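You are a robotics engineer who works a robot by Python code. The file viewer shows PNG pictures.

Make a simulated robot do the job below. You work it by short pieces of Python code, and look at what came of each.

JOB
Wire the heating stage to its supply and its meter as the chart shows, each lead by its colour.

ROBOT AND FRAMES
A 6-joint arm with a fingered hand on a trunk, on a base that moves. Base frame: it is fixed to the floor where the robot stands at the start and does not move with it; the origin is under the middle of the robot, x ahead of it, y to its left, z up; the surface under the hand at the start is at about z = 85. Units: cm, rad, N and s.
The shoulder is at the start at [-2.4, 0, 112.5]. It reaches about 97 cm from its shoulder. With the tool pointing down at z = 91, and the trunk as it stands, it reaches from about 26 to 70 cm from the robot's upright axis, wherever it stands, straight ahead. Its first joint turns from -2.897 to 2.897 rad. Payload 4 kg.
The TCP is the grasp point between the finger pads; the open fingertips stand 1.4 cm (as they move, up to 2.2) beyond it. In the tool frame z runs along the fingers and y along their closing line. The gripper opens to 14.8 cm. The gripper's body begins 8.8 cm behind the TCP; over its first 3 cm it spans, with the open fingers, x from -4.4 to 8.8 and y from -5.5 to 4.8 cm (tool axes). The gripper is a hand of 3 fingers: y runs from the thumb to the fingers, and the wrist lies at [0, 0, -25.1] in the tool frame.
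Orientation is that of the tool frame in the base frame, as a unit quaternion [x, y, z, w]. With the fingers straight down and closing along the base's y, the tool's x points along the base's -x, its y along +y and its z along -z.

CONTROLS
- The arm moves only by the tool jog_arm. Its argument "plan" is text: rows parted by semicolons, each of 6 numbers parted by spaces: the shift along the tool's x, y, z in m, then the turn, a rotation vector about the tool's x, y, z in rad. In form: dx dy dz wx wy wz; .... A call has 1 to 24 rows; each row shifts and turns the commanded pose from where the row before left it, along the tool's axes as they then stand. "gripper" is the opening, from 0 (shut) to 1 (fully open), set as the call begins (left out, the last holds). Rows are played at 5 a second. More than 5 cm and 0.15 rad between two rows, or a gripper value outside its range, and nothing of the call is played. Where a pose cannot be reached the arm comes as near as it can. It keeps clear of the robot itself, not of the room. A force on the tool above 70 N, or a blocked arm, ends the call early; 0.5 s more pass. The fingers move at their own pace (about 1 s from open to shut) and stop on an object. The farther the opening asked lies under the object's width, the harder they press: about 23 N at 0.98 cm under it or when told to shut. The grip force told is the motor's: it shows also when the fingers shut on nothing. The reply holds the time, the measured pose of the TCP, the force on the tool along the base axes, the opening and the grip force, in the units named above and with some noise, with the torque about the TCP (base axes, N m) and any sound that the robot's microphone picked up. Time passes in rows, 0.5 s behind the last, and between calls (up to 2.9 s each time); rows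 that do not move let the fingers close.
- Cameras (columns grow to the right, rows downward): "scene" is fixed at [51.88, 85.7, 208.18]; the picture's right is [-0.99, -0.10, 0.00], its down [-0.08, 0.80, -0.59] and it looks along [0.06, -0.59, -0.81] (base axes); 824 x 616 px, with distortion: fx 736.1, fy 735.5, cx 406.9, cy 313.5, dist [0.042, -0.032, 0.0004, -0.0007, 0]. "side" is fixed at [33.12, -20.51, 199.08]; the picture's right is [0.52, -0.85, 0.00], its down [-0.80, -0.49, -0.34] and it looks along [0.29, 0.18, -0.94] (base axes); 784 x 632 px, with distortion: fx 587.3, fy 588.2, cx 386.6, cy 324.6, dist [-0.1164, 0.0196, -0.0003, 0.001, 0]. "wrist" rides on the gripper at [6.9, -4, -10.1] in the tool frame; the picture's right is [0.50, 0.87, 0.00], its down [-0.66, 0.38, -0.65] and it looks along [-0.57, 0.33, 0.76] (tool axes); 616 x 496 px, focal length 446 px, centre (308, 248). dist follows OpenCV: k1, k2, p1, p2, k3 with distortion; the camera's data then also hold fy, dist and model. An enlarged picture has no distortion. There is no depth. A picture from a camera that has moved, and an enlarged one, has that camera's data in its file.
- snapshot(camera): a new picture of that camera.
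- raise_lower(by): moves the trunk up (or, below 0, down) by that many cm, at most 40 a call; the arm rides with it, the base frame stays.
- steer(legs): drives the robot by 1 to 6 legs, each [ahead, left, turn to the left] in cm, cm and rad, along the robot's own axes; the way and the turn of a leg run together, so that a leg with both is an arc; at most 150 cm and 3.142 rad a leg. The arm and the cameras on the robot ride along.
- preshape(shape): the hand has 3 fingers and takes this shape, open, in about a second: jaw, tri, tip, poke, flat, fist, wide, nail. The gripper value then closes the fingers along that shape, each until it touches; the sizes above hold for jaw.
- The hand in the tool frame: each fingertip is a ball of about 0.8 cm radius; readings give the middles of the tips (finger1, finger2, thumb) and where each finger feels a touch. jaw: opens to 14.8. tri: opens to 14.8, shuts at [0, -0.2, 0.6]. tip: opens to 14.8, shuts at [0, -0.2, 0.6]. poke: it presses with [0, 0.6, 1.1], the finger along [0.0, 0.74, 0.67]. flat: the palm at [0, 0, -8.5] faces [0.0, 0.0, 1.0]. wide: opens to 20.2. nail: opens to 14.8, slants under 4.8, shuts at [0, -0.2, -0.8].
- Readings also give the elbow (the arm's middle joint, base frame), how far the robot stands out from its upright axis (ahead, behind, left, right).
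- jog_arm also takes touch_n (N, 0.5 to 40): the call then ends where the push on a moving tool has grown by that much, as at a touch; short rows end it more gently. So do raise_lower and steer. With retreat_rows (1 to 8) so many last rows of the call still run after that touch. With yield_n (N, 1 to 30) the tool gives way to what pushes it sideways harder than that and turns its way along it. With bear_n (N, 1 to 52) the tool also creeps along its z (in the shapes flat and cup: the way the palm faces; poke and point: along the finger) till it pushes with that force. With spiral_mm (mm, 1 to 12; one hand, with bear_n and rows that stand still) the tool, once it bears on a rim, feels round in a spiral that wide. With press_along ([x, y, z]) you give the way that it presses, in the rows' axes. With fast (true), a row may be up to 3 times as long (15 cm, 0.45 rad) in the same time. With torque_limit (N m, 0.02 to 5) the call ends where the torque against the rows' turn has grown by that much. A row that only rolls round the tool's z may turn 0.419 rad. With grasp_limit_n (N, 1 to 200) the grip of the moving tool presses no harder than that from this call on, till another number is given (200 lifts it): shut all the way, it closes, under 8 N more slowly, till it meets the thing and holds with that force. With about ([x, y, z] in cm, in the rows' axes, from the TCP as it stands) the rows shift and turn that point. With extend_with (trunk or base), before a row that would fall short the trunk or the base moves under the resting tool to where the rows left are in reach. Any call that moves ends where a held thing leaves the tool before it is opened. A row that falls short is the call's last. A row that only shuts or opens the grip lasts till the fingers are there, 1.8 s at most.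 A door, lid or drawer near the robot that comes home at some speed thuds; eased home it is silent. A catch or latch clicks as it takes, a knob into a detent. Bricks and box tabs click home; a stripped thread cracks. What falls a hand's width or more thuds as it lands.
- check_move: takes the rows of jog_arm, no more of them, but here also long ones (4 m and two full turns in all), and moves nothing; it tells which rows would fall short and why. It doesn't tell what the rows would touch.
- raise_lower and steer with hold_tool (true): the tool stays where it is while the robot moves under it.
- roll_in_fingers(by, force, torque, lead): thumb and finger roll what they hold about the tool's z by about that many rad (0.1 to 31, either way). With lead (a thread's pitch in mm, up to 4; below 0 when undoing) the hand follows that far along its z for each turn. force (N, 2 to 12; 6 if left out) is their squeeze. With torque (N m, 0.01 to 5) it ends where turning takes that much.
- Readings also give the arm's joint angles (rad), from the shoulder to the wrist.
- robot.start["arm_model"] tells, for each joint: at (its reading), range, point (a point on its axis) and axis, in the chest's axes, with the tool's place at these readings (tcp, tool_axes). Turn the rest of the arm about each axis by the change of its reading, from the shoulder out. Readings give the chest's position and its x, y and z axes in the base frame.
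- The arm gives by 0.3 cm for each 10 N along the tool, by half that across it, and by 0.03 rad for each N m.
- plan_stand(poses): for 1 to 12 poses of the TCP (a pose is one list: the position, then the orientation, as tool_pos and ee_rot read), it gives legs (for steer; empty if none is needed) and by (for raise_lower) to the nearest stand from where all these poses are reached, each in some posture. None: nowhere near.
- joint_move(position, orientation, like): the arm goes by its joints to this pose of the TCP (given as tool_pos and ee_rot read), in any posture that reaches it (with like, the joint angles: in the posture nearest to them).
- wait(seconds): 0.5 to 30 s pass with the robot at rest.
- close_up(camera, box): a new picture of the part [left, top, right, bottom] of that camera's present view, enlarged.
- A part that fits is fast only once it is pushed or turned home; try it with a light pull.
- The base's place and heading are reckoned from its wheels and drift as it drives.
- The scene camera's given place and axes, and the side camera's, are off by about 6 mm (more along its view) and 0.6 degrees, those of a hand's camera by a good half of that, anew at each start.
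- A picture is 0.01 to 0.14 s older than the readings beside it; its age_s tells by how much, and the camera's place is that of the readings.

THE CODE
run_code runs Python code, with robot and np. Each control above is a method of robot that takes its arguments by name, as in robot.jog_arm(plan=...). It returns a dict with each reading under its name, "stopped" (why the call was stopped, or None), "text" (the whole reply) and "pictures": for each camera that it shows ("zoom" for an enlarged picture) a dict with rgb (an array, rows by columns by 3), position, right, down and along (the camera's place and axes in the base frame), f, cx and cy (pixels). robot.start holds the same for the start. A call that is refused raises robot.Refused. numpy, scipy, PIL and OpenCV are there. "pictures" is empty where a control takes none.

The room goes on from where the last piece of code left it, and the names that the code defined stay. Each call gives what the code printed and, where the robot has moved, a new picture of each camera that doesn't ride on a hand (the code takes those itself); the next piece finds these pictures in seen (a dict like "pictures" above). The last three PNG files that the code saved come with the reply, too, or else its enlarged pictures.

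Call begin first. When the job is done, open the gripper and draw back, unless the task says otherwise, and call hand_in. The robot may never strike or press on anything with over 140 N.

Request:
begin()

```text
The code runs in /workdir/runs/start0.
t: 0.0
tool_pos: [23.69, -25.13, 129.97]
ee_rot: [0.001, 1.0, 0.0, 0.0]
force: [-0.7, 0.6, 0.5]
wrist_torque: [0.01, -0.01, -0.02]
opening: 14.78
finger_force: 0.1
shape: jaw
fingertips: [[7.11, 4.09, 0.65], [-7.14, 4.2, 0.53], [-0.05, -8.22, 0.54]]
joint angles: [0.894, -0.143, 0.0, 1.592, 0.105, 1.609, -2.454]
elbow: [1.59, 1.41, 150.03]
trunk travel left (down, up): [-27.5, 4.2]
robot x, y, heading: [-0.12, 0.03, 0.003]
stands out: [31.9, 27.8, 35.9, 34.2]
chest position: [-5.44, -0.01, 112.98]
chest axes: [[0.9912, 0.0, -0.1322], [0.0, 1.0, 0.0], [0.1322, 0.0, 0.9912]]
at 0 s; pictures: scene, side
```

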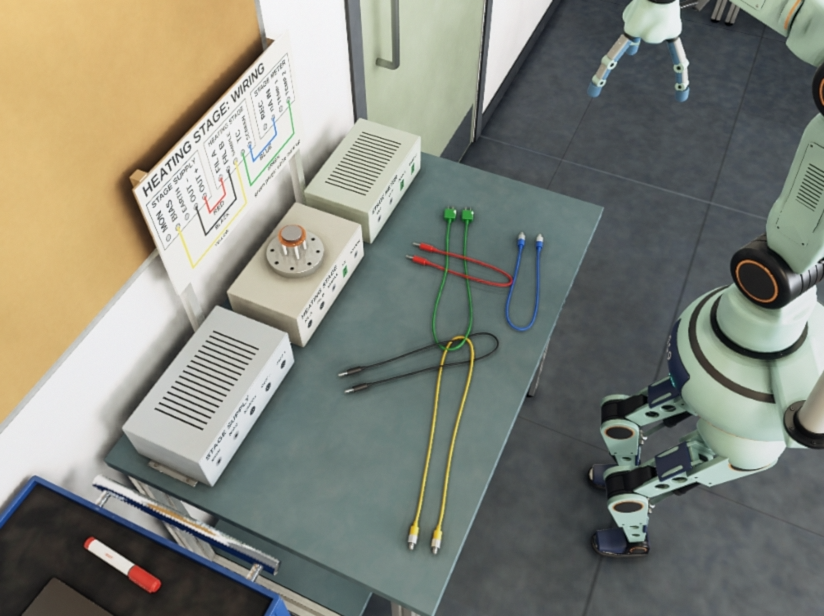

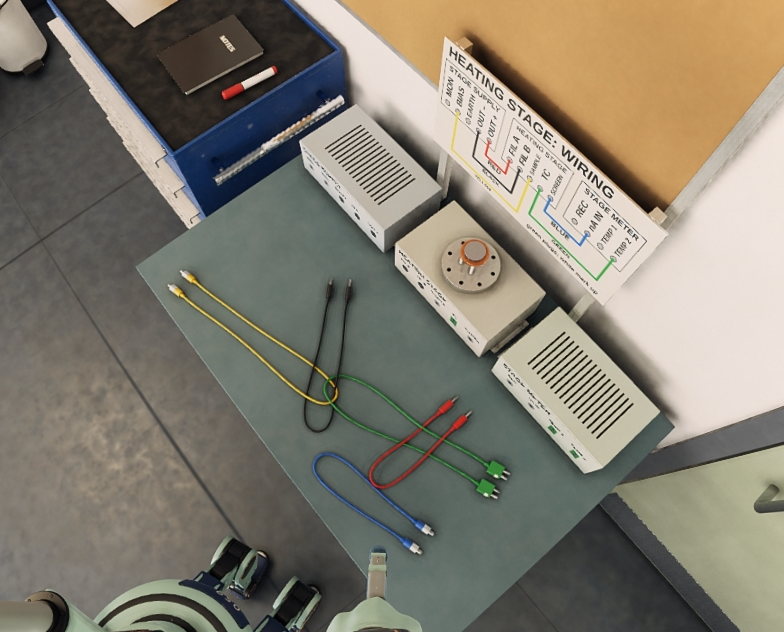

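```python
print(robot.start.keys())
print(robot.start['arm_model'])
print({k:(v if k!='rgb' else v.shape) for k,v in robot.start['pictures']['side'].items()})
from PIL import Image
def save(p,name):
    Image.fromarray(p['rgb'].astype(np.uint8)).save(name)
r=robot.close_up(camera='side',box=[430,30,680,310]); save(r['pictures']['zoom'],'a.png')
r=robot.close_up(camera='scene',box=[120,30,320,310]); save(r['pictures']['zoom'],'b.png')
r=robot.snapshot(camera='wrist'); save(r['pictures']['wrist'],'c.png'); print(r['text'])
print({k:(v if k!='rgb' else v.shape) for k,v in r['pictures']['wrist'].items()})
```

```text
dict_keys(['stopped', 'text', 't', 'tool_pos', 'ee_rot', 'force', 'wrist_torque', 'opening', 'finger_force', 'shape', 'fingertips', 'joint angles', 'elbow', 'trunk travel left (down, up)', 'robot x, y, heading', 'stands out', 'chest position', 'chest axes', 'pictures', 'arm_model'])
{'at': [0.89274, -0.14294, 0.0, 1.59122, 0.10385, 1.60884, -2.45411], 'range': [[-2.86234, 2.86234], [-1.46608, 2.05949], [0.0, 0.0], [0.03491, 2.56563], [-2.86234, 2.86234], [-2.00713, 2.00713], [-3.00197, 3.00197]], 'point': [[3.0, 0.0, -16.75], [3.0, 0.0, 0.0], [2.0, 1.25, 11.12], [2.02, 1.22, 37.6], [8.61, -6.96, 42.73], [23.24, -25.13, 45.6], [24.17, -25.13, 38.66]], 'axis': [[0.0, 0.0, -1.0], [0.7788, 0.6272, 0.0], [0.0, 0.0, 0.0], [0.7788, 0.6272, 0.0], [0.6225, -0.773, 0.1223], [0.7667, 0.6337, 0.1029], [0.1332, -0.0002, -0.9911]], 'slides': [False, False, False, False, False, False, False], 'tcp': [26.58, -25.14, 20.75], 'tool_axes': [[-0.9911, 0.0012, -0.1332], [0.0012, 1.0, -0.0001], [0.1332, -0.0002, -0.9911]]}
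{'position': array([ 33.12, -20.51, 199.08]), 'right': array([ 0.5214, -0.8533,  0.    ]), 'down': array([-0.8016, -0.4898, -0.3428]), 'along': array([ 0.2926,  0.1787, -0.9394]), 'f': 587.3, 'cx': 386.6, 'cy': 324.6, 'fy': 588.2, 'dist': array([-0.1164,  0.0196, -0.0003,  0.001 ,  0.    ]), 'model': 'radial', 'age_s': 0.024, 'rgb': (632, 784, 3)}
taken
{'position': array([ 16.74, -29.14, 140.01]), 'right': array([-4.985e-01,  8.669e-01,  7.000e-04]), 'down': array([0.6553, 0.3762, 0.655 ]), 'along': array([ 0.5676,  0.327 , -0.7556]), 'f': 446.3, 'cx': 308.0, 'cy': 248.0, 'age_s': 0.03, 'rgb': (496, 616, 3)}
at 0 s; pictures: a.png, b.png, c.png
```

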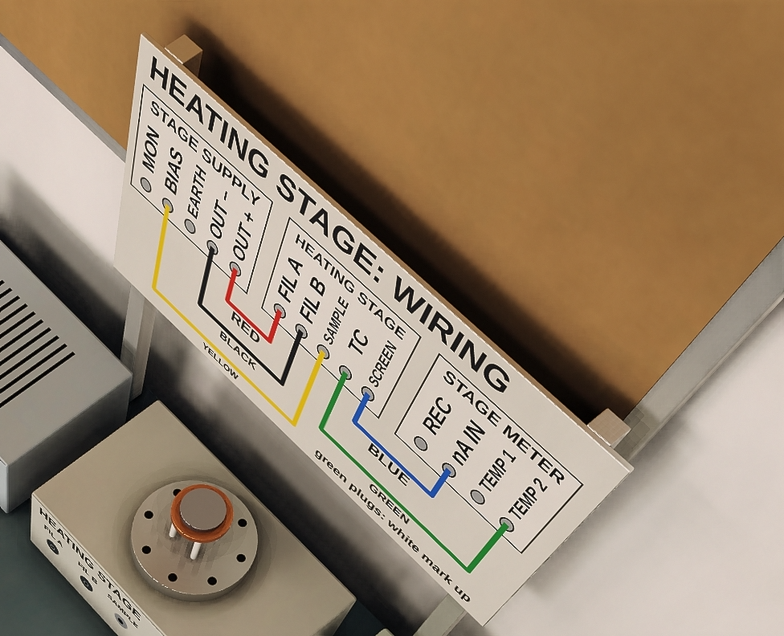

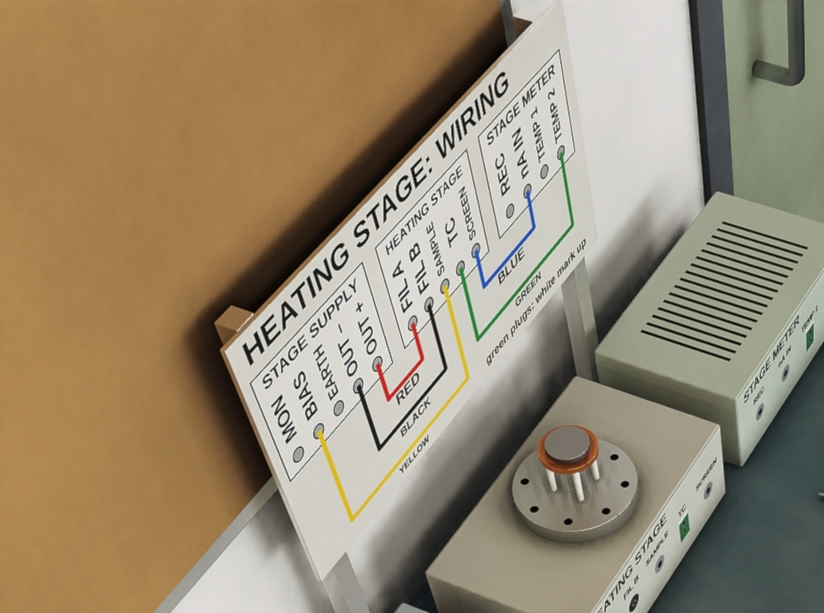

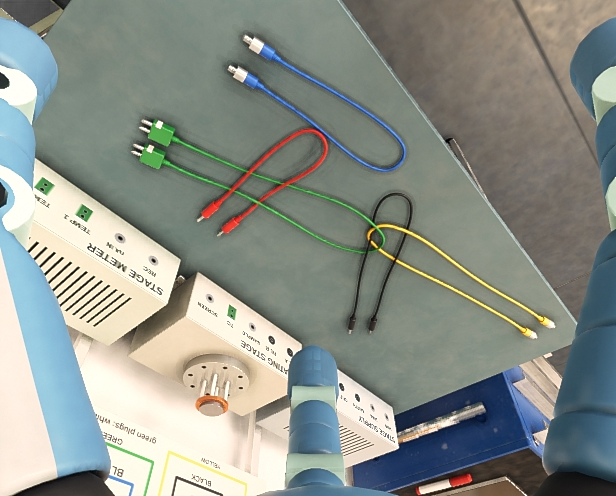

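```python
r=robot.close_up(camera='wrist',box=[110,20,300,250]); save(r['pictures']['zoom'],'a.png')
r=robot.close_up(camera='wrist',box=[20,160,320,400]); save(r['pictures']['zoom'],'b.png')
r=robot.close_up(camera='side',box=[380,380,540,570]); save(r['pictures']['zoom'],'c.png')
print({k:(v if k!='rgb' else v.shape) for k,v in r['pictures']['zoom'].items()})
```

```text
{'position': array([ 33.12, -20.51, 199.08]), 'right': array([ 0.5214, -0.8533,  0.    ]), 'down': array([-0.8016, -0.4898, -0.3428]), 'along': array([ 0.2926,  0.1787, -0.9394]), 'f': 1898.4, 'cx': 148.1, 'cy': -179.1, 'age_s': 0.024, 'rgb': (636, 784, 3)}
at 0 s; pictures: a.png, b.png, c.png
```

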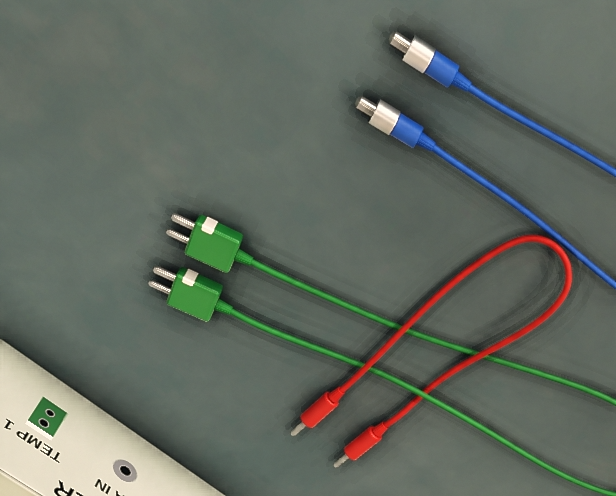

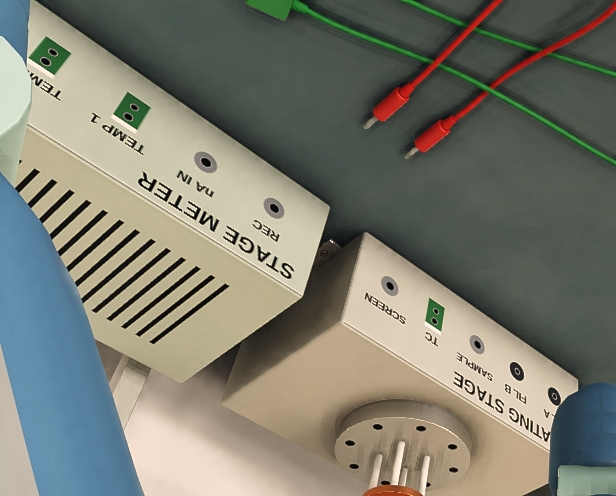

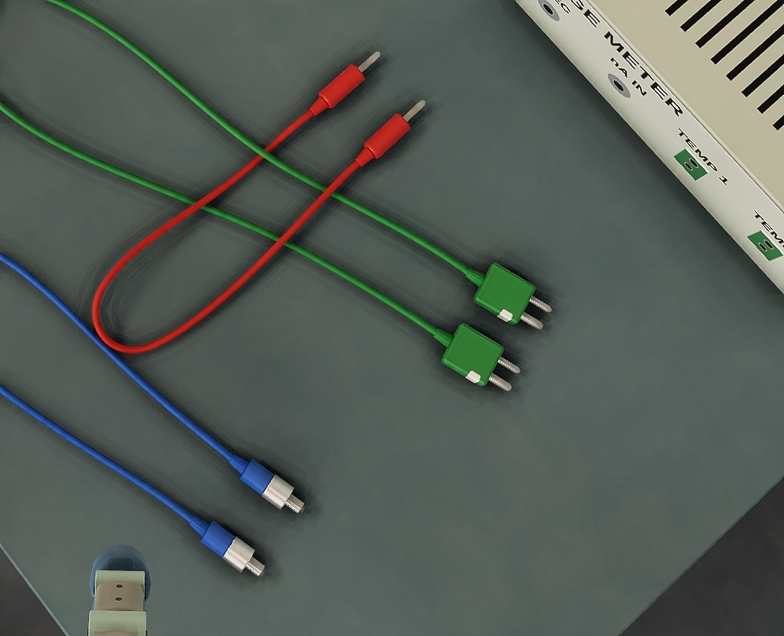

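```python
import cv2
from scipy.spatial.transform import Rotation as Rot
from scipy.optimize import least_squares
np.set_printoptions(precision=2,suppress=True,linewidth=150)
def meta(p): return {k:v for k,v in p.items() if k!='rgb'}
def ray(p,u,v):
    fy=p.get('fy',p['f'])
    if 'dist' in p and p['dist'] is not None:
        K=np.array([[p['f'],0,p['cx']],[0,fy,p['cy']],[0,0,1.]])
        x,y=cv2.undistortPoints(np.array([[[u,v]]],float),K,np.array(p['dist'],float))[0,0]
    else:
        x,y=(u-p['cx'])/p['f'],(v-p['cy'])/fy
    d=x*np.array(p['right'])+y*np.array(p['down'])+np.array(p['along'])
    return np.array(p['position'],float),d/np.linalg.norm(d)
def onz(p,u,v,z):
    o,d=ray(p,u,v); return o+d*(z-o[2])/d[2]
def onplane(p,u,v,P,n):
    o,d=ray(p,u,v); return o+d*np.dot(np.array(P)-o,n)/np.dot(d,n)
def proj(p,X):
    X=np.array(X,float)-p['position']
    x,y,z=X@p['right'],X@p['down'],X@p['along']
    x/=z;y/=z
    if 'dist' in p and p['dist'] is not None:
        k1,k2,p1,p2,k3=p['dist']; r2=x*x+y*y; s=1+k1*r2+k2*r2*r2+k3*r2**3
        x,y=x*s+2*p1*x*y+p2*(r2+2*x*x), y*s+p1*(r2+2*y*y)+2*p2*x*y
    return np.array([p['f']*x+p['cx'],p.get('fy',p['f'])*y+p['cy']])
def tri(obs):
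    A=np.zeros((3,3));b=np.zeros(3)
    rs=[ray(*o) for o in obs]
    for o,d in rs:
        M=np.eye(3)-np.outer(d,d);A+=M;b+=M@o
    X=np.linalg.solve(A,b)
    return X,[round(float(np.linalg.norm(np.cross(X-o,d))),2) for o,d in rs]
S0=robot.start['pictures']['scene'];D0=robot.start['pictures']['side']
W0=robot.snapshot(camera='wrist')['pictures']['wrist']
for nm,s,d,w in [('green1',(450,213),(495,468),(152,156)),('green2',(467,213),(485,488),(162,133)),('red1',(426,247),(461,422),(209,211)),('red2',(419,260),(447,407),(229,226)),
   ('blue1',(521,243),(420,526),(252,81)),('blk',(354,371),(349,290),(352,324)),('yel',(413,533),(188,277),(524,331)),('TC',(345,270),(453,321),(232,312)),('TEMP1',(402,184),(553,428),(85,212))]:
    print(nm,tri([(S0,*s),(D0,*d),(W0,*w)]))
for c in [(603,207),(436,615),(105,461),(421,152)]: print(onz(S0,*c,85))
r=robot.close_up(camera='side',box=[150,240,380,330]); save(r['pictures']['zoom'],'a.png')
r=robot.close_up(camera='scene',box=[180,300,370,490]); save(r['pictures']['zoom'],'b.png')
r=robot.close_up(camera='scene',box=[280,130,470,350]); save(r['pictures']['zoom'],'c.png')
```

```text
green1 (array([ 54.1 , -32.15,  85.84]), [0.29, 0.54, 0.46])
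green2 (array([ 50.  , -32.18,  86.12]), [0.46, 0.37, 0.45])
red1 (array([ 58.77, -22.  ,  85.48]), [0.06, 0.2, 0.17])
red2 (array([ 59.98, -18.2 ,  85.38]), [0.06, 0.21, 0.19])
blue1 (array([ 37.79, -24.94,  85.78]), [0.16, 0.1, 0.18])
blk (array([70.33, 11.52, 85.57]), [0.45, 0.65, 0.33])
yel (array([55.49, 42.37, 85.41]), [0.3, 0.85, 0.74])
TC (array([ 74.91, -10.82,  88.74]), [0.18, 0.36, 0.29])
TEMP1 (array([ 65.84, -37.73,  88.49]), [0.24, 0.47, 0.35])
[ 19.14 -38.81  85.  ]
[50.42 54.68 85.  ]
[111.64  34.34  85.  ]
[ 62.68 -53.26  85.  ]
at 0 s; pictures: a.png, b.png, c.png
```

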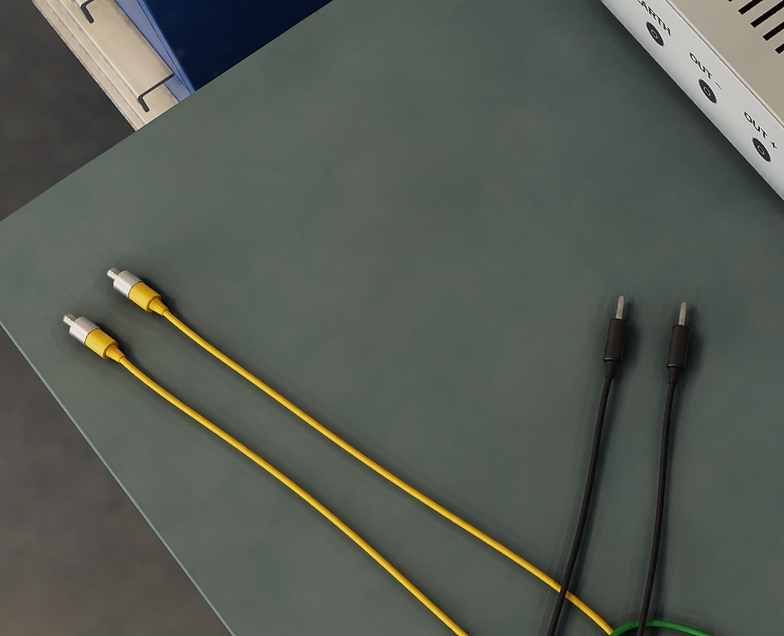

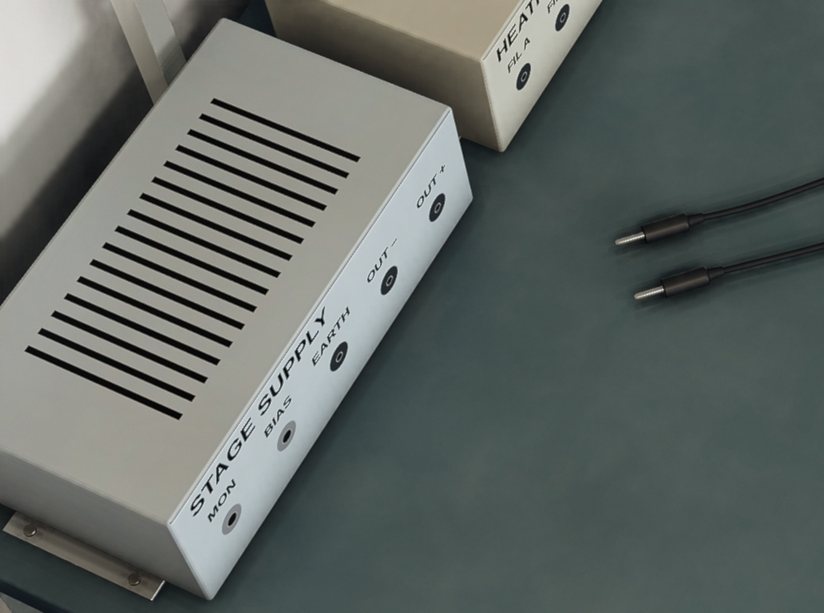

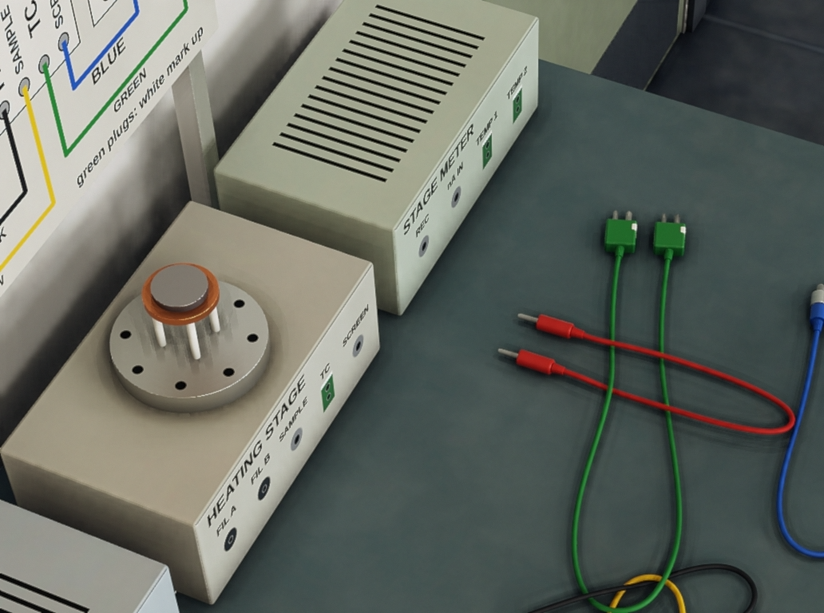

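```python
import time,datetime
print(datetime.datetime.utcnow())
Z='0 0 0 0 0 0'
for sh in ['tip','nail','tri','jaw']:
    r=robot.preshape(shape=sh); print(sh,r['opening'],r['fingertips'])
    for g in [0.4,0.25,0.15,0.08,0.0]:
        r=robot.jog_arm(plan=Z+';'+Z,gripper=g); print('  ',g,r['opening'],r['finger_force'],r['fingertips'])
print(r['text'])
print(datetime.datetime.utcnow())
```

```text
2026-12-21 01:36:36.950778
tip 14.78 [[7.11, 4.09, 0.65], [-7.14, 4.2, 0.53], [-0.05, -8.22, 0.54]]
   0.4 5.94 0.1 [[3.21, 1.83, 0.62], [-3.23, 1.92, 0.49], [0.01, -3.69, 0.59]]
   0.25 3.69 0.1 [[2.22, 1.37, 0.51], [-2.19, 1.27, 0.6], [-0.08, -2.6, 0.61]]
   0.15 2.06 0.1 [[1.15, 0.67, 0.38], [-1.17, 0.61, 0.43], [-0.01, -1.56, 0.52]]
   0.08 1.21 0.1 [[1.14, 0.62, 0.55], [-1.15, 0.6, 0.46], [-0.03, -1.32, 0.54]]
   0.0 0.09 23.2 [[0.48, 0.3, 0.55], [-0.53, 0.27, 0.41], [-0.03, -0.54, 0.51]]
nail 14.23 [[6.51, 3.74, 0.89], [-6.52, 3.77, 0.9], [-0.04, -7.62, 0.91]]
   0.4 5.72 0.1 [[3.26, 1.84, -0.19], [-3.29, 1.93, -0.2], [0.01, -3.82, -0.19]]
   0.25 3.75 0.0 [[2.21, 1.27, -0.88], [-2.24, 1.33, -0.79], [-0.07, -2.77, -0.81]]
   0.15 2.24 0.0 [[1.6, 0.91, -0.91], [-1.6, 0.94, -0.83], [-0.02, -1.96, -0.73]]
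   0.08 1.21 0.0 [[1.2, 0.7, -0.84], [-1.21, 0.72, -0.93], [0.05, -1.43, -0.75]]
   0.0 0.0 22.5 [[0.52, 0.28, -0.77], [-0.45, 0.36, -0.86], [0.07, -0.5, -0.87]]
tri 13.91 [[6.37, 3.76, 0.86], [-6.69, 3.84, 0.69], [-0.07, -7.63, 0.78]]
   0.4 5.9 0.0 [[3.19, 1.83, 0.62], [-3.25, 1.88, 0.66], [0.0, -3.81, 0.63]]
   0.25 3.51 0.1 [[2.17, 1.28, 0.62], [-2.18, 1.32, 0.58], [-0.07, -2.65, 0.59]]
   0.15 2.07 0.0 [[1.39, 0.7, 0.39], [-1.15, 0.77, 0.42], [0.02, -1.62, 0.47]]
   0.08 1.2 0.1 [[0.75, 0.26, 0.22], [-0.63, 0.31, 0.37], [0.0, -0.9, 0.19]]
   0.0 0.0 22.8 [[0.61, 0.36, 0.57], [-0.52, 0.36, 0.59], [-0.05, -0.58, 0.52]]
jaw 14.04 [[6.7, 3.88, 0.81], [-6.53, 3.7, 0.9], [-0.01, -7.62, 0.83]]
   0.4 5.89 0.0 [[3.17, 1.85, 0.68], [-3.29, 1.89, 0.6], [0.01, -3.73, 0.6]]
   0.25 3.64 0.1 [[2.12, 1.25, 0.56], [-2.3, 1.31, 0.61], [-0.01, -2.56, 0.65]]
   0.15 2.23 0.0 [[1.62, 0.86, 0.46], [-1.6, 0.9, 0.59], [-0.01, -1.97, 0.64]]
   0.08 1.12 0.0 [[1.09, 0.75, 0.5], [-1.04, 0.67, 0.64], [0.06, -1.23, 0.56]]
   0.0 0.02 23.4 [[0.53, 0.29, 0.65], [-0.5, 0.32, 0.59], [-0.01, -0.53, 0.59]]
t: 33.2
tool_pos: [23.69, -25.13, 129.97]
ee_rot: [0.001, 1.0, 0.0, 0.0]
force: [-0.1, 0.7, 0.2]
mean force: [0.07, 0.15, -0.14]
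wrist_torque: [0.0, -0.02, 0.0]
opening: 0.02
finger_force: 23.4
shape: jaw
fingertips: [[0.53, 0.29, 0.65], [-0.5, 0.32, 0.59], [-0.01, -0.53, 0.59]]
joint angles: [0.894, -0.143, 0.0, 1.592, 0.105, 1.609, -2.454]
elbow: [1.59, 1.41, 150.03]
joints allow a turn about the tool's z of: [5.411, -0.524]
trunk travel left (down, up): [-27.5, 4.2]
robot x, y, heading: [-0.12, 0.03, 0.003]
stands out: [29.1, 27.8, 35.9, 31.1]
chest position: [-5.44, -0.01, 112.98]
chest axes: [[0.9912, 0.0, -0.1322], [0.0, 1.0, 0.0], [0.1322, 0.0, 0.9912]]
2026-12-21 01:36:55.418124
at 33 s; pictures: scene, side
```

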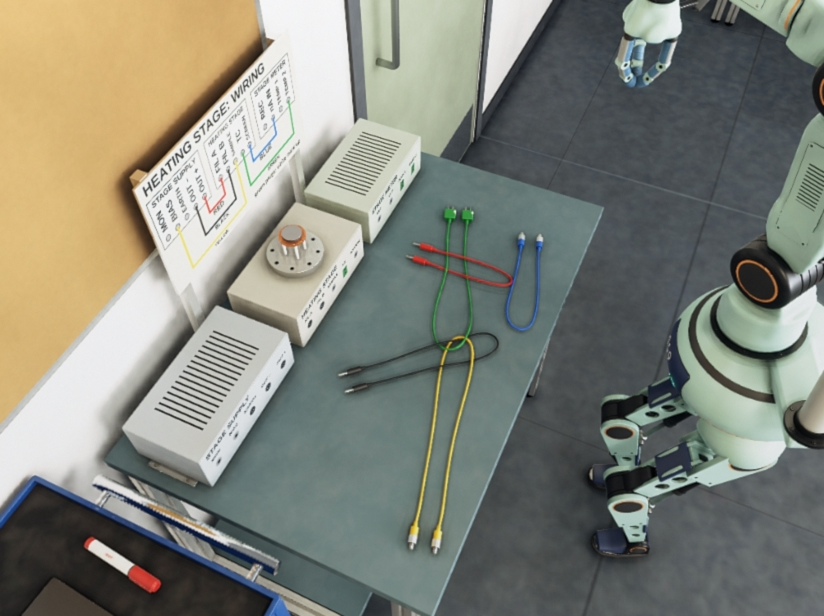

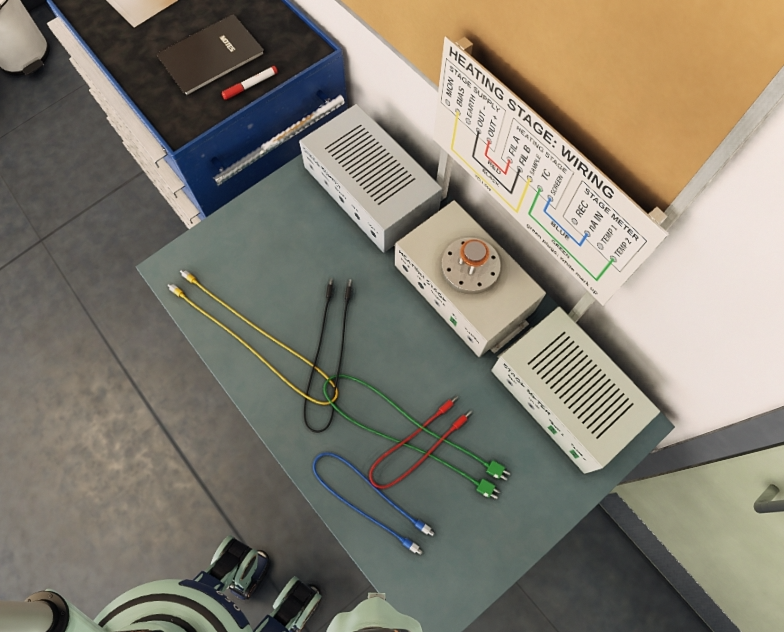

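```python
r=robot.close_up(camera='scene',box=[590,0,720,100]); save(r['pictures']['zoom'],'a.png')
r=robot.snapshot(camera='wrist'); save(r['pictures']['wrist'],'b.png')
r=robot.preshape(shape='nail'); r=robot.jog_arm(plan=Z+';'+Z+';'+Z+';'+Z,gripper=0.1)
r=robot.snapshot(camera='wrist'); save(r['pictures']['wrist'],'c.png')
```

```text
at 38 s; pictures: scene, side, a.png, b.png, c.png
```

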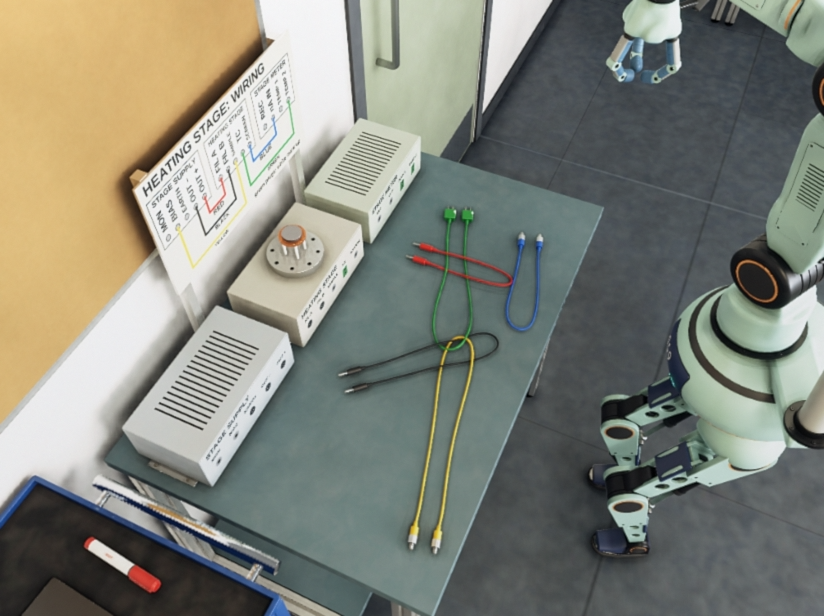

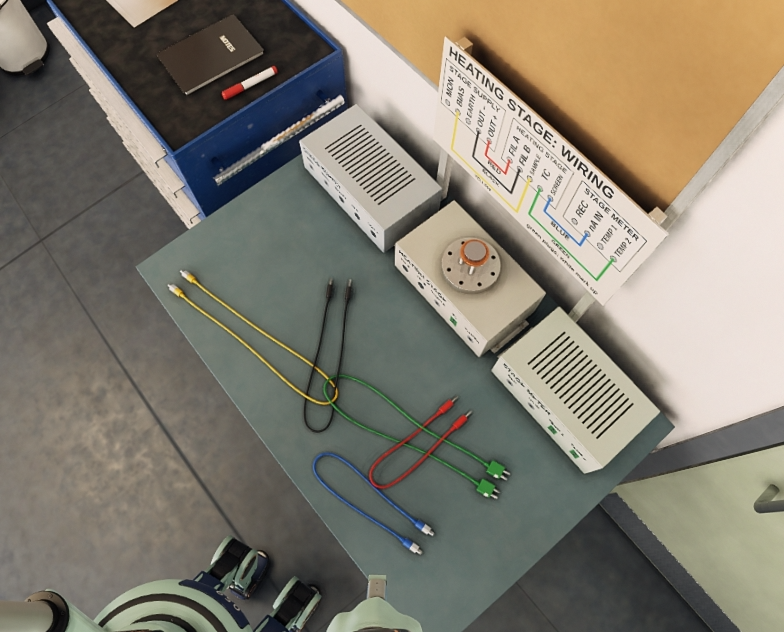

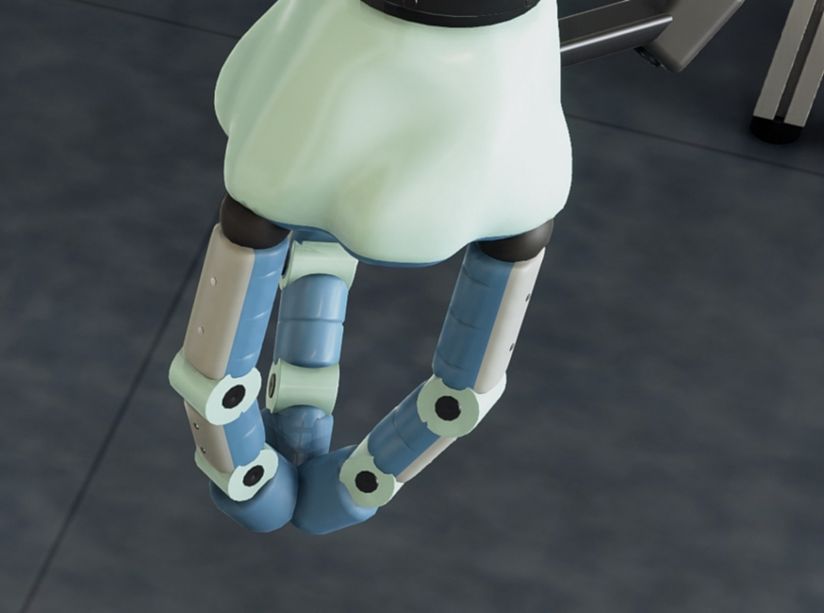

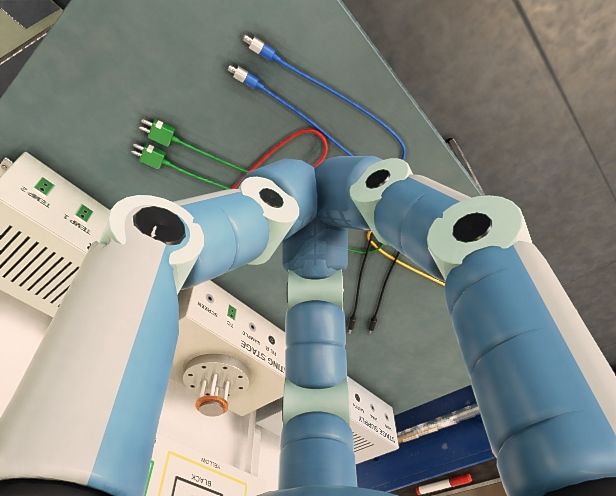

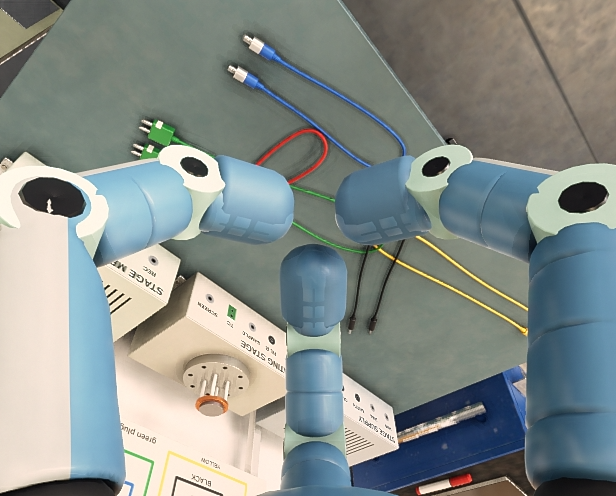

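```python
TW=dict(position=np.array([6.9,-4,-10.1]),right=np.array([.5,.866,0]),down=np.array([-.655,.378,-.655]),along=np.array([-.567,.327,.756]),f=446.3,cx=308,cy=248)
# finger1 plane (30 deg): side face offset ~0.95 toward camera
n1=np.array([np.sin(np.radians(30)),-np.cos(np.radians(30)),0]); e1=np.array([np.cos(np.radians(30)),np.sin(np.radians(30)),0])
for nm,px in [('jaw dist',(377,179)),('jaw mid',(472,227)),('nail dist',(436,166)),('nail mid',(586,196))]:
    X=onplane(TW,*px,n1*0.95,n1); print(nm,'r',X@e1,'z',X[2])
for nm,px in [('jaw dist',(268,199)),('jaw mid',(157,224)),('nail dist',(195,167)),('nail mid',(51,195))]:
    X=onplane(TW,*px,[0.95,0,0],np.array([1.,0,0])); print('thumb',nm,'r',-X[1],'z',X[2])
socks0={'MON':((234,449),(318,190)),'BIAS':((243,430),(329,193))}
for nm,s in [('MON',(221,461)),('BIAS',(236,435)),('EARTH',(252,410)),('OUT-',(268,387)),('OUT+',(283,364)),('FILA',(310,322)),('FILB',(322,305)),('SAMPLE',(334,287)),('TC',(345,270)),('SCREEN',(356,254)),('REC',(378,218)),('nA',(390,201)),('T1',(402,184)),('T2',(412,168))]:
    X=onz(S0,*s,88.6); print(nm,X, round(X[0]*.948-X[1]*.317,1), round(X[0]*.317+X[1]*.948,1))
```

```text
jaw dist r 2.4902423582023423 z -0.6797027018943709
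jaw mid r 4.045953503525846 z -3.5787890527346837
nail dist r 3.877832952633236 z -1.2378285046273696
nail mid r 5.8795413193403805 z -3.9091103467351154
thumb jaw dist r 1.7090125379164998 z -0.9759197799110275
thumb jaw mid r 3.883939355967626 z -3.3836794561683394
thumb nail dist r 3.5948827686550837 z -1.0424944375589416
thumb nail mid r 5.658134625736405 z -3.716308895443998
MON [89.87 33.88 88.6 ] 74.5 60.6
BIAS [88.49 28.71 88.6 ] 74.8 55.3
EARTH [86.8  23.46 88.6 ] 74.8 49.8
OUT- [84.93 18.39 88.6 ] 74.7 44.4
OUT+ [83.18 13.11 88.6 ] 74.7 38.8
FILA [79.82  2.84 88.6 ] 74.8 28.0
FILB [78.17 -1.59 88.6 ] 74.6 23.3
SAMPLE [76.5  -6.43 88.6 ] 74.6 18.2
TC [ 74.93 -11.17  88.6 ] 74.6 13.2
SCREEN [ 73.26 -15.79  88.6 ] 74.5 8.3
REC [ 69.9  -26.72  88.6 ] 74.7 -3.2
nA [ 67.86 -32.22  88.6 ] 74.5 -9.0
T1 [ 65.73 -37.93  88.6 ] 74.3 -15.1
T2 [ 63.96 -43.47  88.6 ] 74.4 -20.9
at 38 s; pictures: none, as the robot has not moved
```

```python
TH=-0.3227
RB=Rot.from_euler('z',TH).as_matrix()   # table frame -> base
def T2B(x): return RB@np.array(x,float)
def B2T(x): return RB.T@np.array(x,float)
def tp(p):
    q=dict(p)
    for k in ['position','right','down','along']: q[k]=B2T(p[k])
    return q
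last={}
def upd(r):
    global last
    if 'tool_pos' in r: last=r
    return r
def pose(r=None):
    r=r or last
    return B2T(r['tool_pos']), RB.T@Rot.from_quat(r['ee_rot']).as_matrix()
def brief(r=None):
    r=r or last
    p,R=pose(r)
    print('p',p,'z',R[:,2],'y',R[:,1],'F',B2T(r.get('mean force',r['force'])),'open',r['opening'],r['finger_force'],'stop',r['stopped'])
r=upd(robot.steer(legs=[[0,0,-0.326],[0,17,0]])); print(r['text']); brief()
```

```text
t: 40.8
tool_pos: [19.9, -15.44, 129.97]
ee_rot: [0.16, 0.987, 0.0, 0.001]
force: [-0.2, -0.5, -0.6]
wrist_torque: [0.04, -0.02, 0.0]
opening: 1.53
finger_force: 0.0
shape: nail
fingertips: [[1.28, 0.78, -0.83], [-1.29, 0.63, -0.76], [-0.01, -1.61, -0.79]]
joint angles: [0.892, -0.143, 0.0, 1.592, 0.103, 1.609, -2.454]
elbow: [7.12, 16.6, 150.07]
trunk travel left (down, up): [-27.5, 4.2]
robot x, y, heading: [5.24, 15.73, -0.32]
stands out: [30.1, 27.8, 35.8, 32.2]
chest position: [0.12, 17.61, 112.94]
chest axes: [[0.9407, -0.3124, -0.1322], [0.3152, 0.949, 0.0009], [0.1252, -0.0425, 0.9912]]
p [ 23.77  -8.33 129.97] z [ 0.  0. -1.] y [-0.  1.  0.] F [-0.03 -0.54 -0.6 ] open 1.53 0.0 stop None
at 41 s; pictures: scene, side
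```

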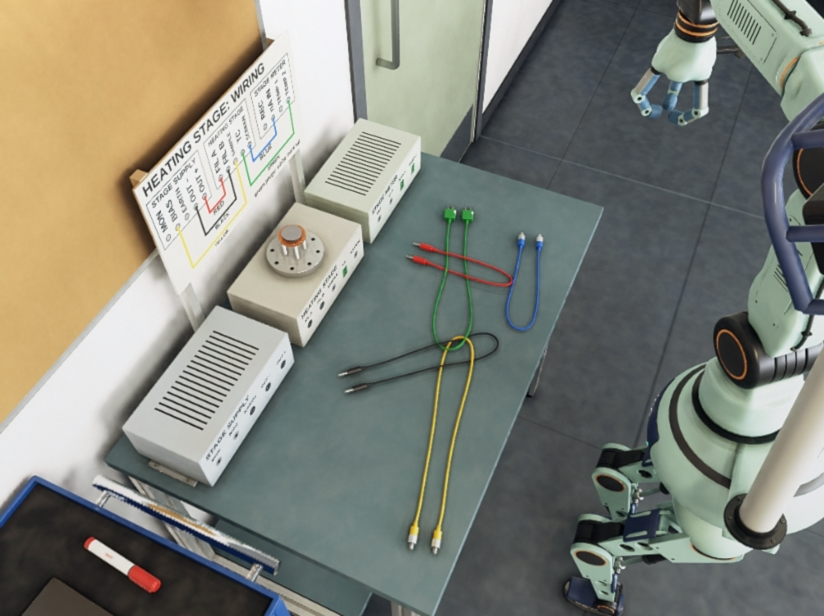

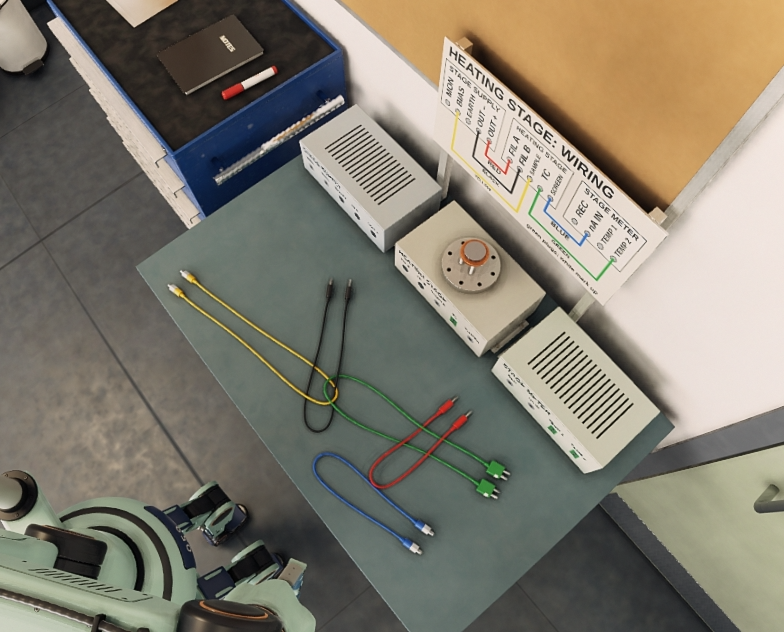

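```python
def ori(az,lean,top):
    az,lean,top=np.radians([az,lean,top])
    z=np.array([np.sin(lean)*np.cos(az),np.sin(lean)*np.sin(az),-np.cos(lean)])
    t=np.array([np.cos(lean)*np.cos(az),np.cos(lean)*np.sin(az),np.sin(lean)])
    s=np.cross(z,t)
    x=np.cos(top)*t-np.sin(top)*s; y=np.sin(top)*t+np.cos(top)*s
    return np.stack([x,y,z],1)
def rows_between(p0,R0,p1,R1,step=4.0,rstep=0.12,nmin=1):
    rv=Rot.from_matrix(R0.T@R1).as_rotvec()
    n=int(max(nmin,np.ceil(np.linalg.norm(p1-p0)/step),np.ceil(np.linalg.norm(rv)/rstep)))
    rows=[];R=R0.copy()
    dR=Rot.from_rotvec(rv/n).as_matrix()
    for i in range(n):
        d=R.T@(p1-p0)/n/100
        rows.append(np.r_[d,rv/n]); R=R@dR
    return rows
def fmt(rows): return ';'.join(' '.join('%.6f'%x for x in r) for r in rows)
CMD=list(pose())
def jog(rows,**kw):
    r=upd(robot.jog_arm(plan=fmt(rows),**kw)); return r
def go(p=None,R=None,step=4.0,rstep=0.12,still=0,quiet=False,**kw):
    p0,R0=pose()
    p=p0 if p is None else np.array(p,float); R=R0 if R is None else R
    rows=rows_between(p0,R0,p,R,step,rstep)+[np.zeros(6)]*still
    for i in range(0,len(rows),24):
        r=jog(rows[i:i+24],**kw)
        if r['stopped']: print('STOP',r['stopped']); break
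    p2,R2=pose()
    e=np.linalg.norm(p2-p); ea=np.linalg.norm(Rot.from_matrix(R2.T@R).as_rotvec())
    if not quiet: print('go err %.2f cm %.3f rad'%(e,ea),'p',p2,'q',np.array(r['joint angles']),'F',B2T(r.get('mean force',r['force'])))
    return r
def chk(p,R):
    p0,R0=pose()
    rv=Rot.from_matrix(R0.T@R).as_rotvec()
    r=robot.check_move(plan=fmt([np.r_[R0.T@(np.array(p)-p0)/100,rv]])); print(r['text']); return r
def snap(cam='wrist',name=None):
    r=robot.snapshot(camera=cam); p=tp(r['pictures'][cam]); p['tool']=pose()
    if name: save(p,name)
    return p
def zoom(cam,box,name=None):
    r=robot.close_up(camera=cam,box=[int(round(b)) for b in box]); p=tp(r['pictures']['zoom']); p['tool']=pose(); p['cam']=cam
    if name: save(p,name)
    return p
S0t,D0t=tp(S0),tp(D0)
upd(robot.preshape(shape='jaw'))
chk([58,5,105],ori(0,15,150))
go([45,0,120],ori(0,0,150))
go([58,5,105],ori(0,15,150))
w=snap('wrist','a.png')
```

```text
every row is in reach
fingertips at the last pose, as now bent (base frame): [[55.3, -6.0, 103.4], [64.1, -16.2, 106.4], [50.8, -19.2, 103.4]]
go err 0.27 cm 0.005 rad p [ 45.14   0.23 119.97] q [ 0.38  0.21  0.    1.4   0.05  1.42 -1.42] F [-0.44  0.38 -0.5 ]
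go err 0.21 cm 0.003 rad p [ 57.93   4.8  105.  ] q [ 0.23  0.43  0.    1.51  0.12  0.82 -1.34] F [-0.06  0.19  0.2 ]
at 45 s; pictures: scene, side, a.png
```

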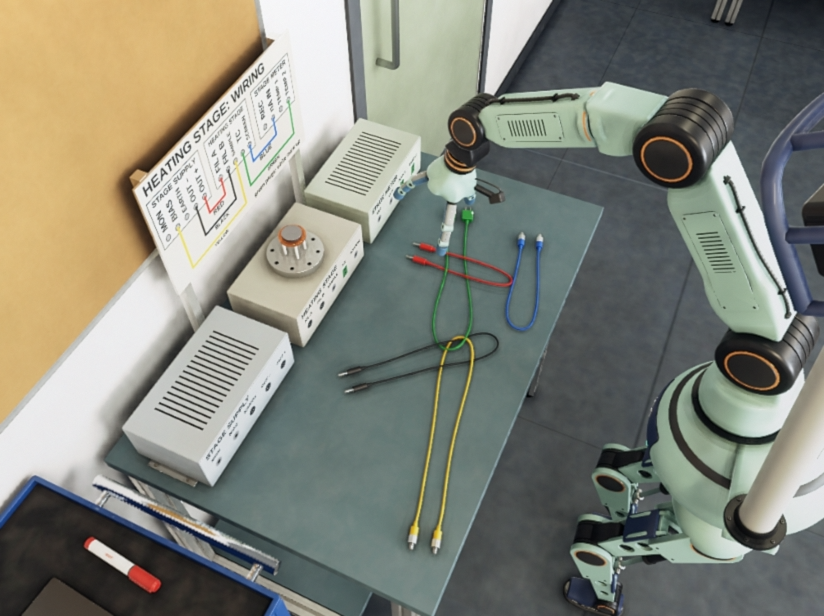

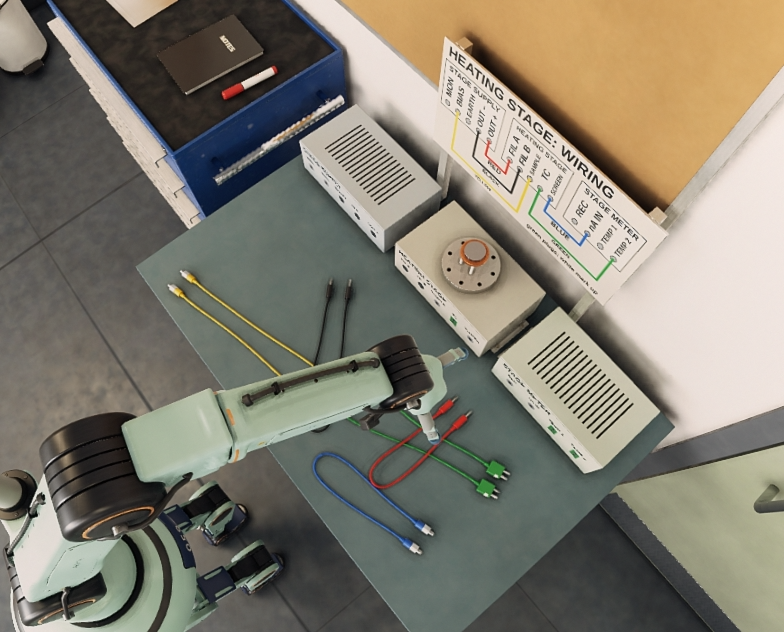

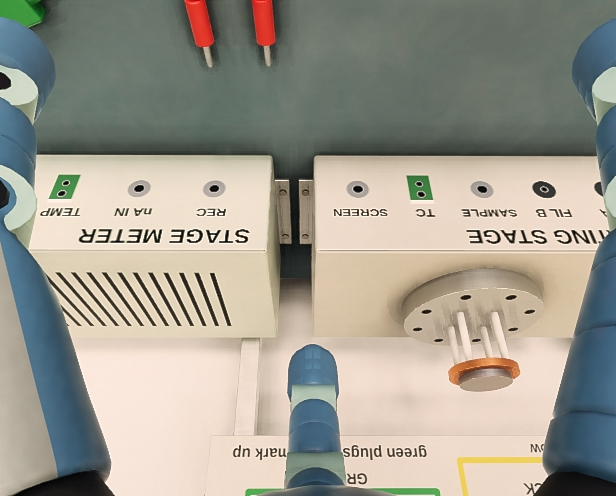

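```python
for i in range(3):
    upd(robot.wait(seconds=0.5)); print(np.round(pose()[0],3), last['ee_rot'])
views=[]
plan=[([60,-15,100],ori(0,20,150)),([60,-4,100],ori(-15,25,150)),([60,2,100],ori(15,25,150)),([60,14,100],ori(0,25,150)),([60,24,100],ori(-10,25,150)),([60,33,100],ori(10,25,150)),([60,47,100],ori(0,25,150))]
for p,R in plan:
    go(p,R,still=2)
    views.append(snap())
def montage(ims,name,cols=2,scale=1.0):
    ims=[(i['rgb'] if isinstance(i,dict) else i) for i in ims]
    h=max(i.shape[0] for i in ims);w=max(i.shape[1] for i in ims)
    rows=(len(ims)+cols-1)//cols
    M=np.zeros((rows*h,cols*w,3),np.uint8)
    for k,i in enumerate(ims):
        M[(k//cols)*h:(k//cols)*h+i.shape[0],(k%cols)*w:(k%cols)*w+i.shape[1]]=i
    if scale!=1: M=cv2.resize(M,None,fx=scale,fy=scale,interpolation=cv2.INTER_AREA)
    Image.fromarray(M).save(name)
montage(views[:4],'a.png'); montage(views[4:],'b.png')
```

```text
[ 57.91   4.78 104.99] [0.408, 0.904, 0.012, 0.13]
[ 57.91   4.78 104.99] [0.408, 0.904, 0.012, 0.13]
[ 57.91   4.78 104.98] [0.408, 0.904, 0.012, 0.13]
go err 0.16 cm 0.007 rad p [ 60.07 -14.95  99.86] q [ 0.55  0.71  0.    1.21  0.34  0.83 -1.78] F [ 0.34 -0.75  0.09]
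go err 0.09 cm 0.007 rad p [ 59.96  -4.   100.08] q [ 0.35  0.51  0.    1.58  0.16  0.49 -1.24] F [0.19 0.1  0.  ]
go err 0.18 cm 0.010 rad p [ 60.11   2.03 100.14] q [ 0.34  0.51  0.    1.57  0.48  0.63 -1.99] F [-0.09  0.52 -0.32]
go err 0.10 cm 0.004 rad p [60.04 13.92 99.95] q [ 0.06  0.43  0.    1.71  0.06  0.43 -1.15] F [-0.27  0.44 -0.08]
go err 0.22 cm 0.005 rad p [ 60.01  23.78 100.02] q [-0.17  0.45  0.    1.68 -0.36  0.49 -0.41] F [0.01 0.37 0.44]
go err 0.18 cm 0.005 rad p [ 59.85  33.1  100.  ] q [-0.28  0.48  0.    1.63 -0.17  0.48 -0.82] F [0.18 0.37 0.11]
go err 0.12 cm 0.009 rad p [ 60.07  47.04 100.08] q [-0.54  0.65  0.    1.34 -0.45  0.71 -0.22] F [-0.    0.23  0.04]
at 56 s; pictures: scene, side, a.png, b.png
```

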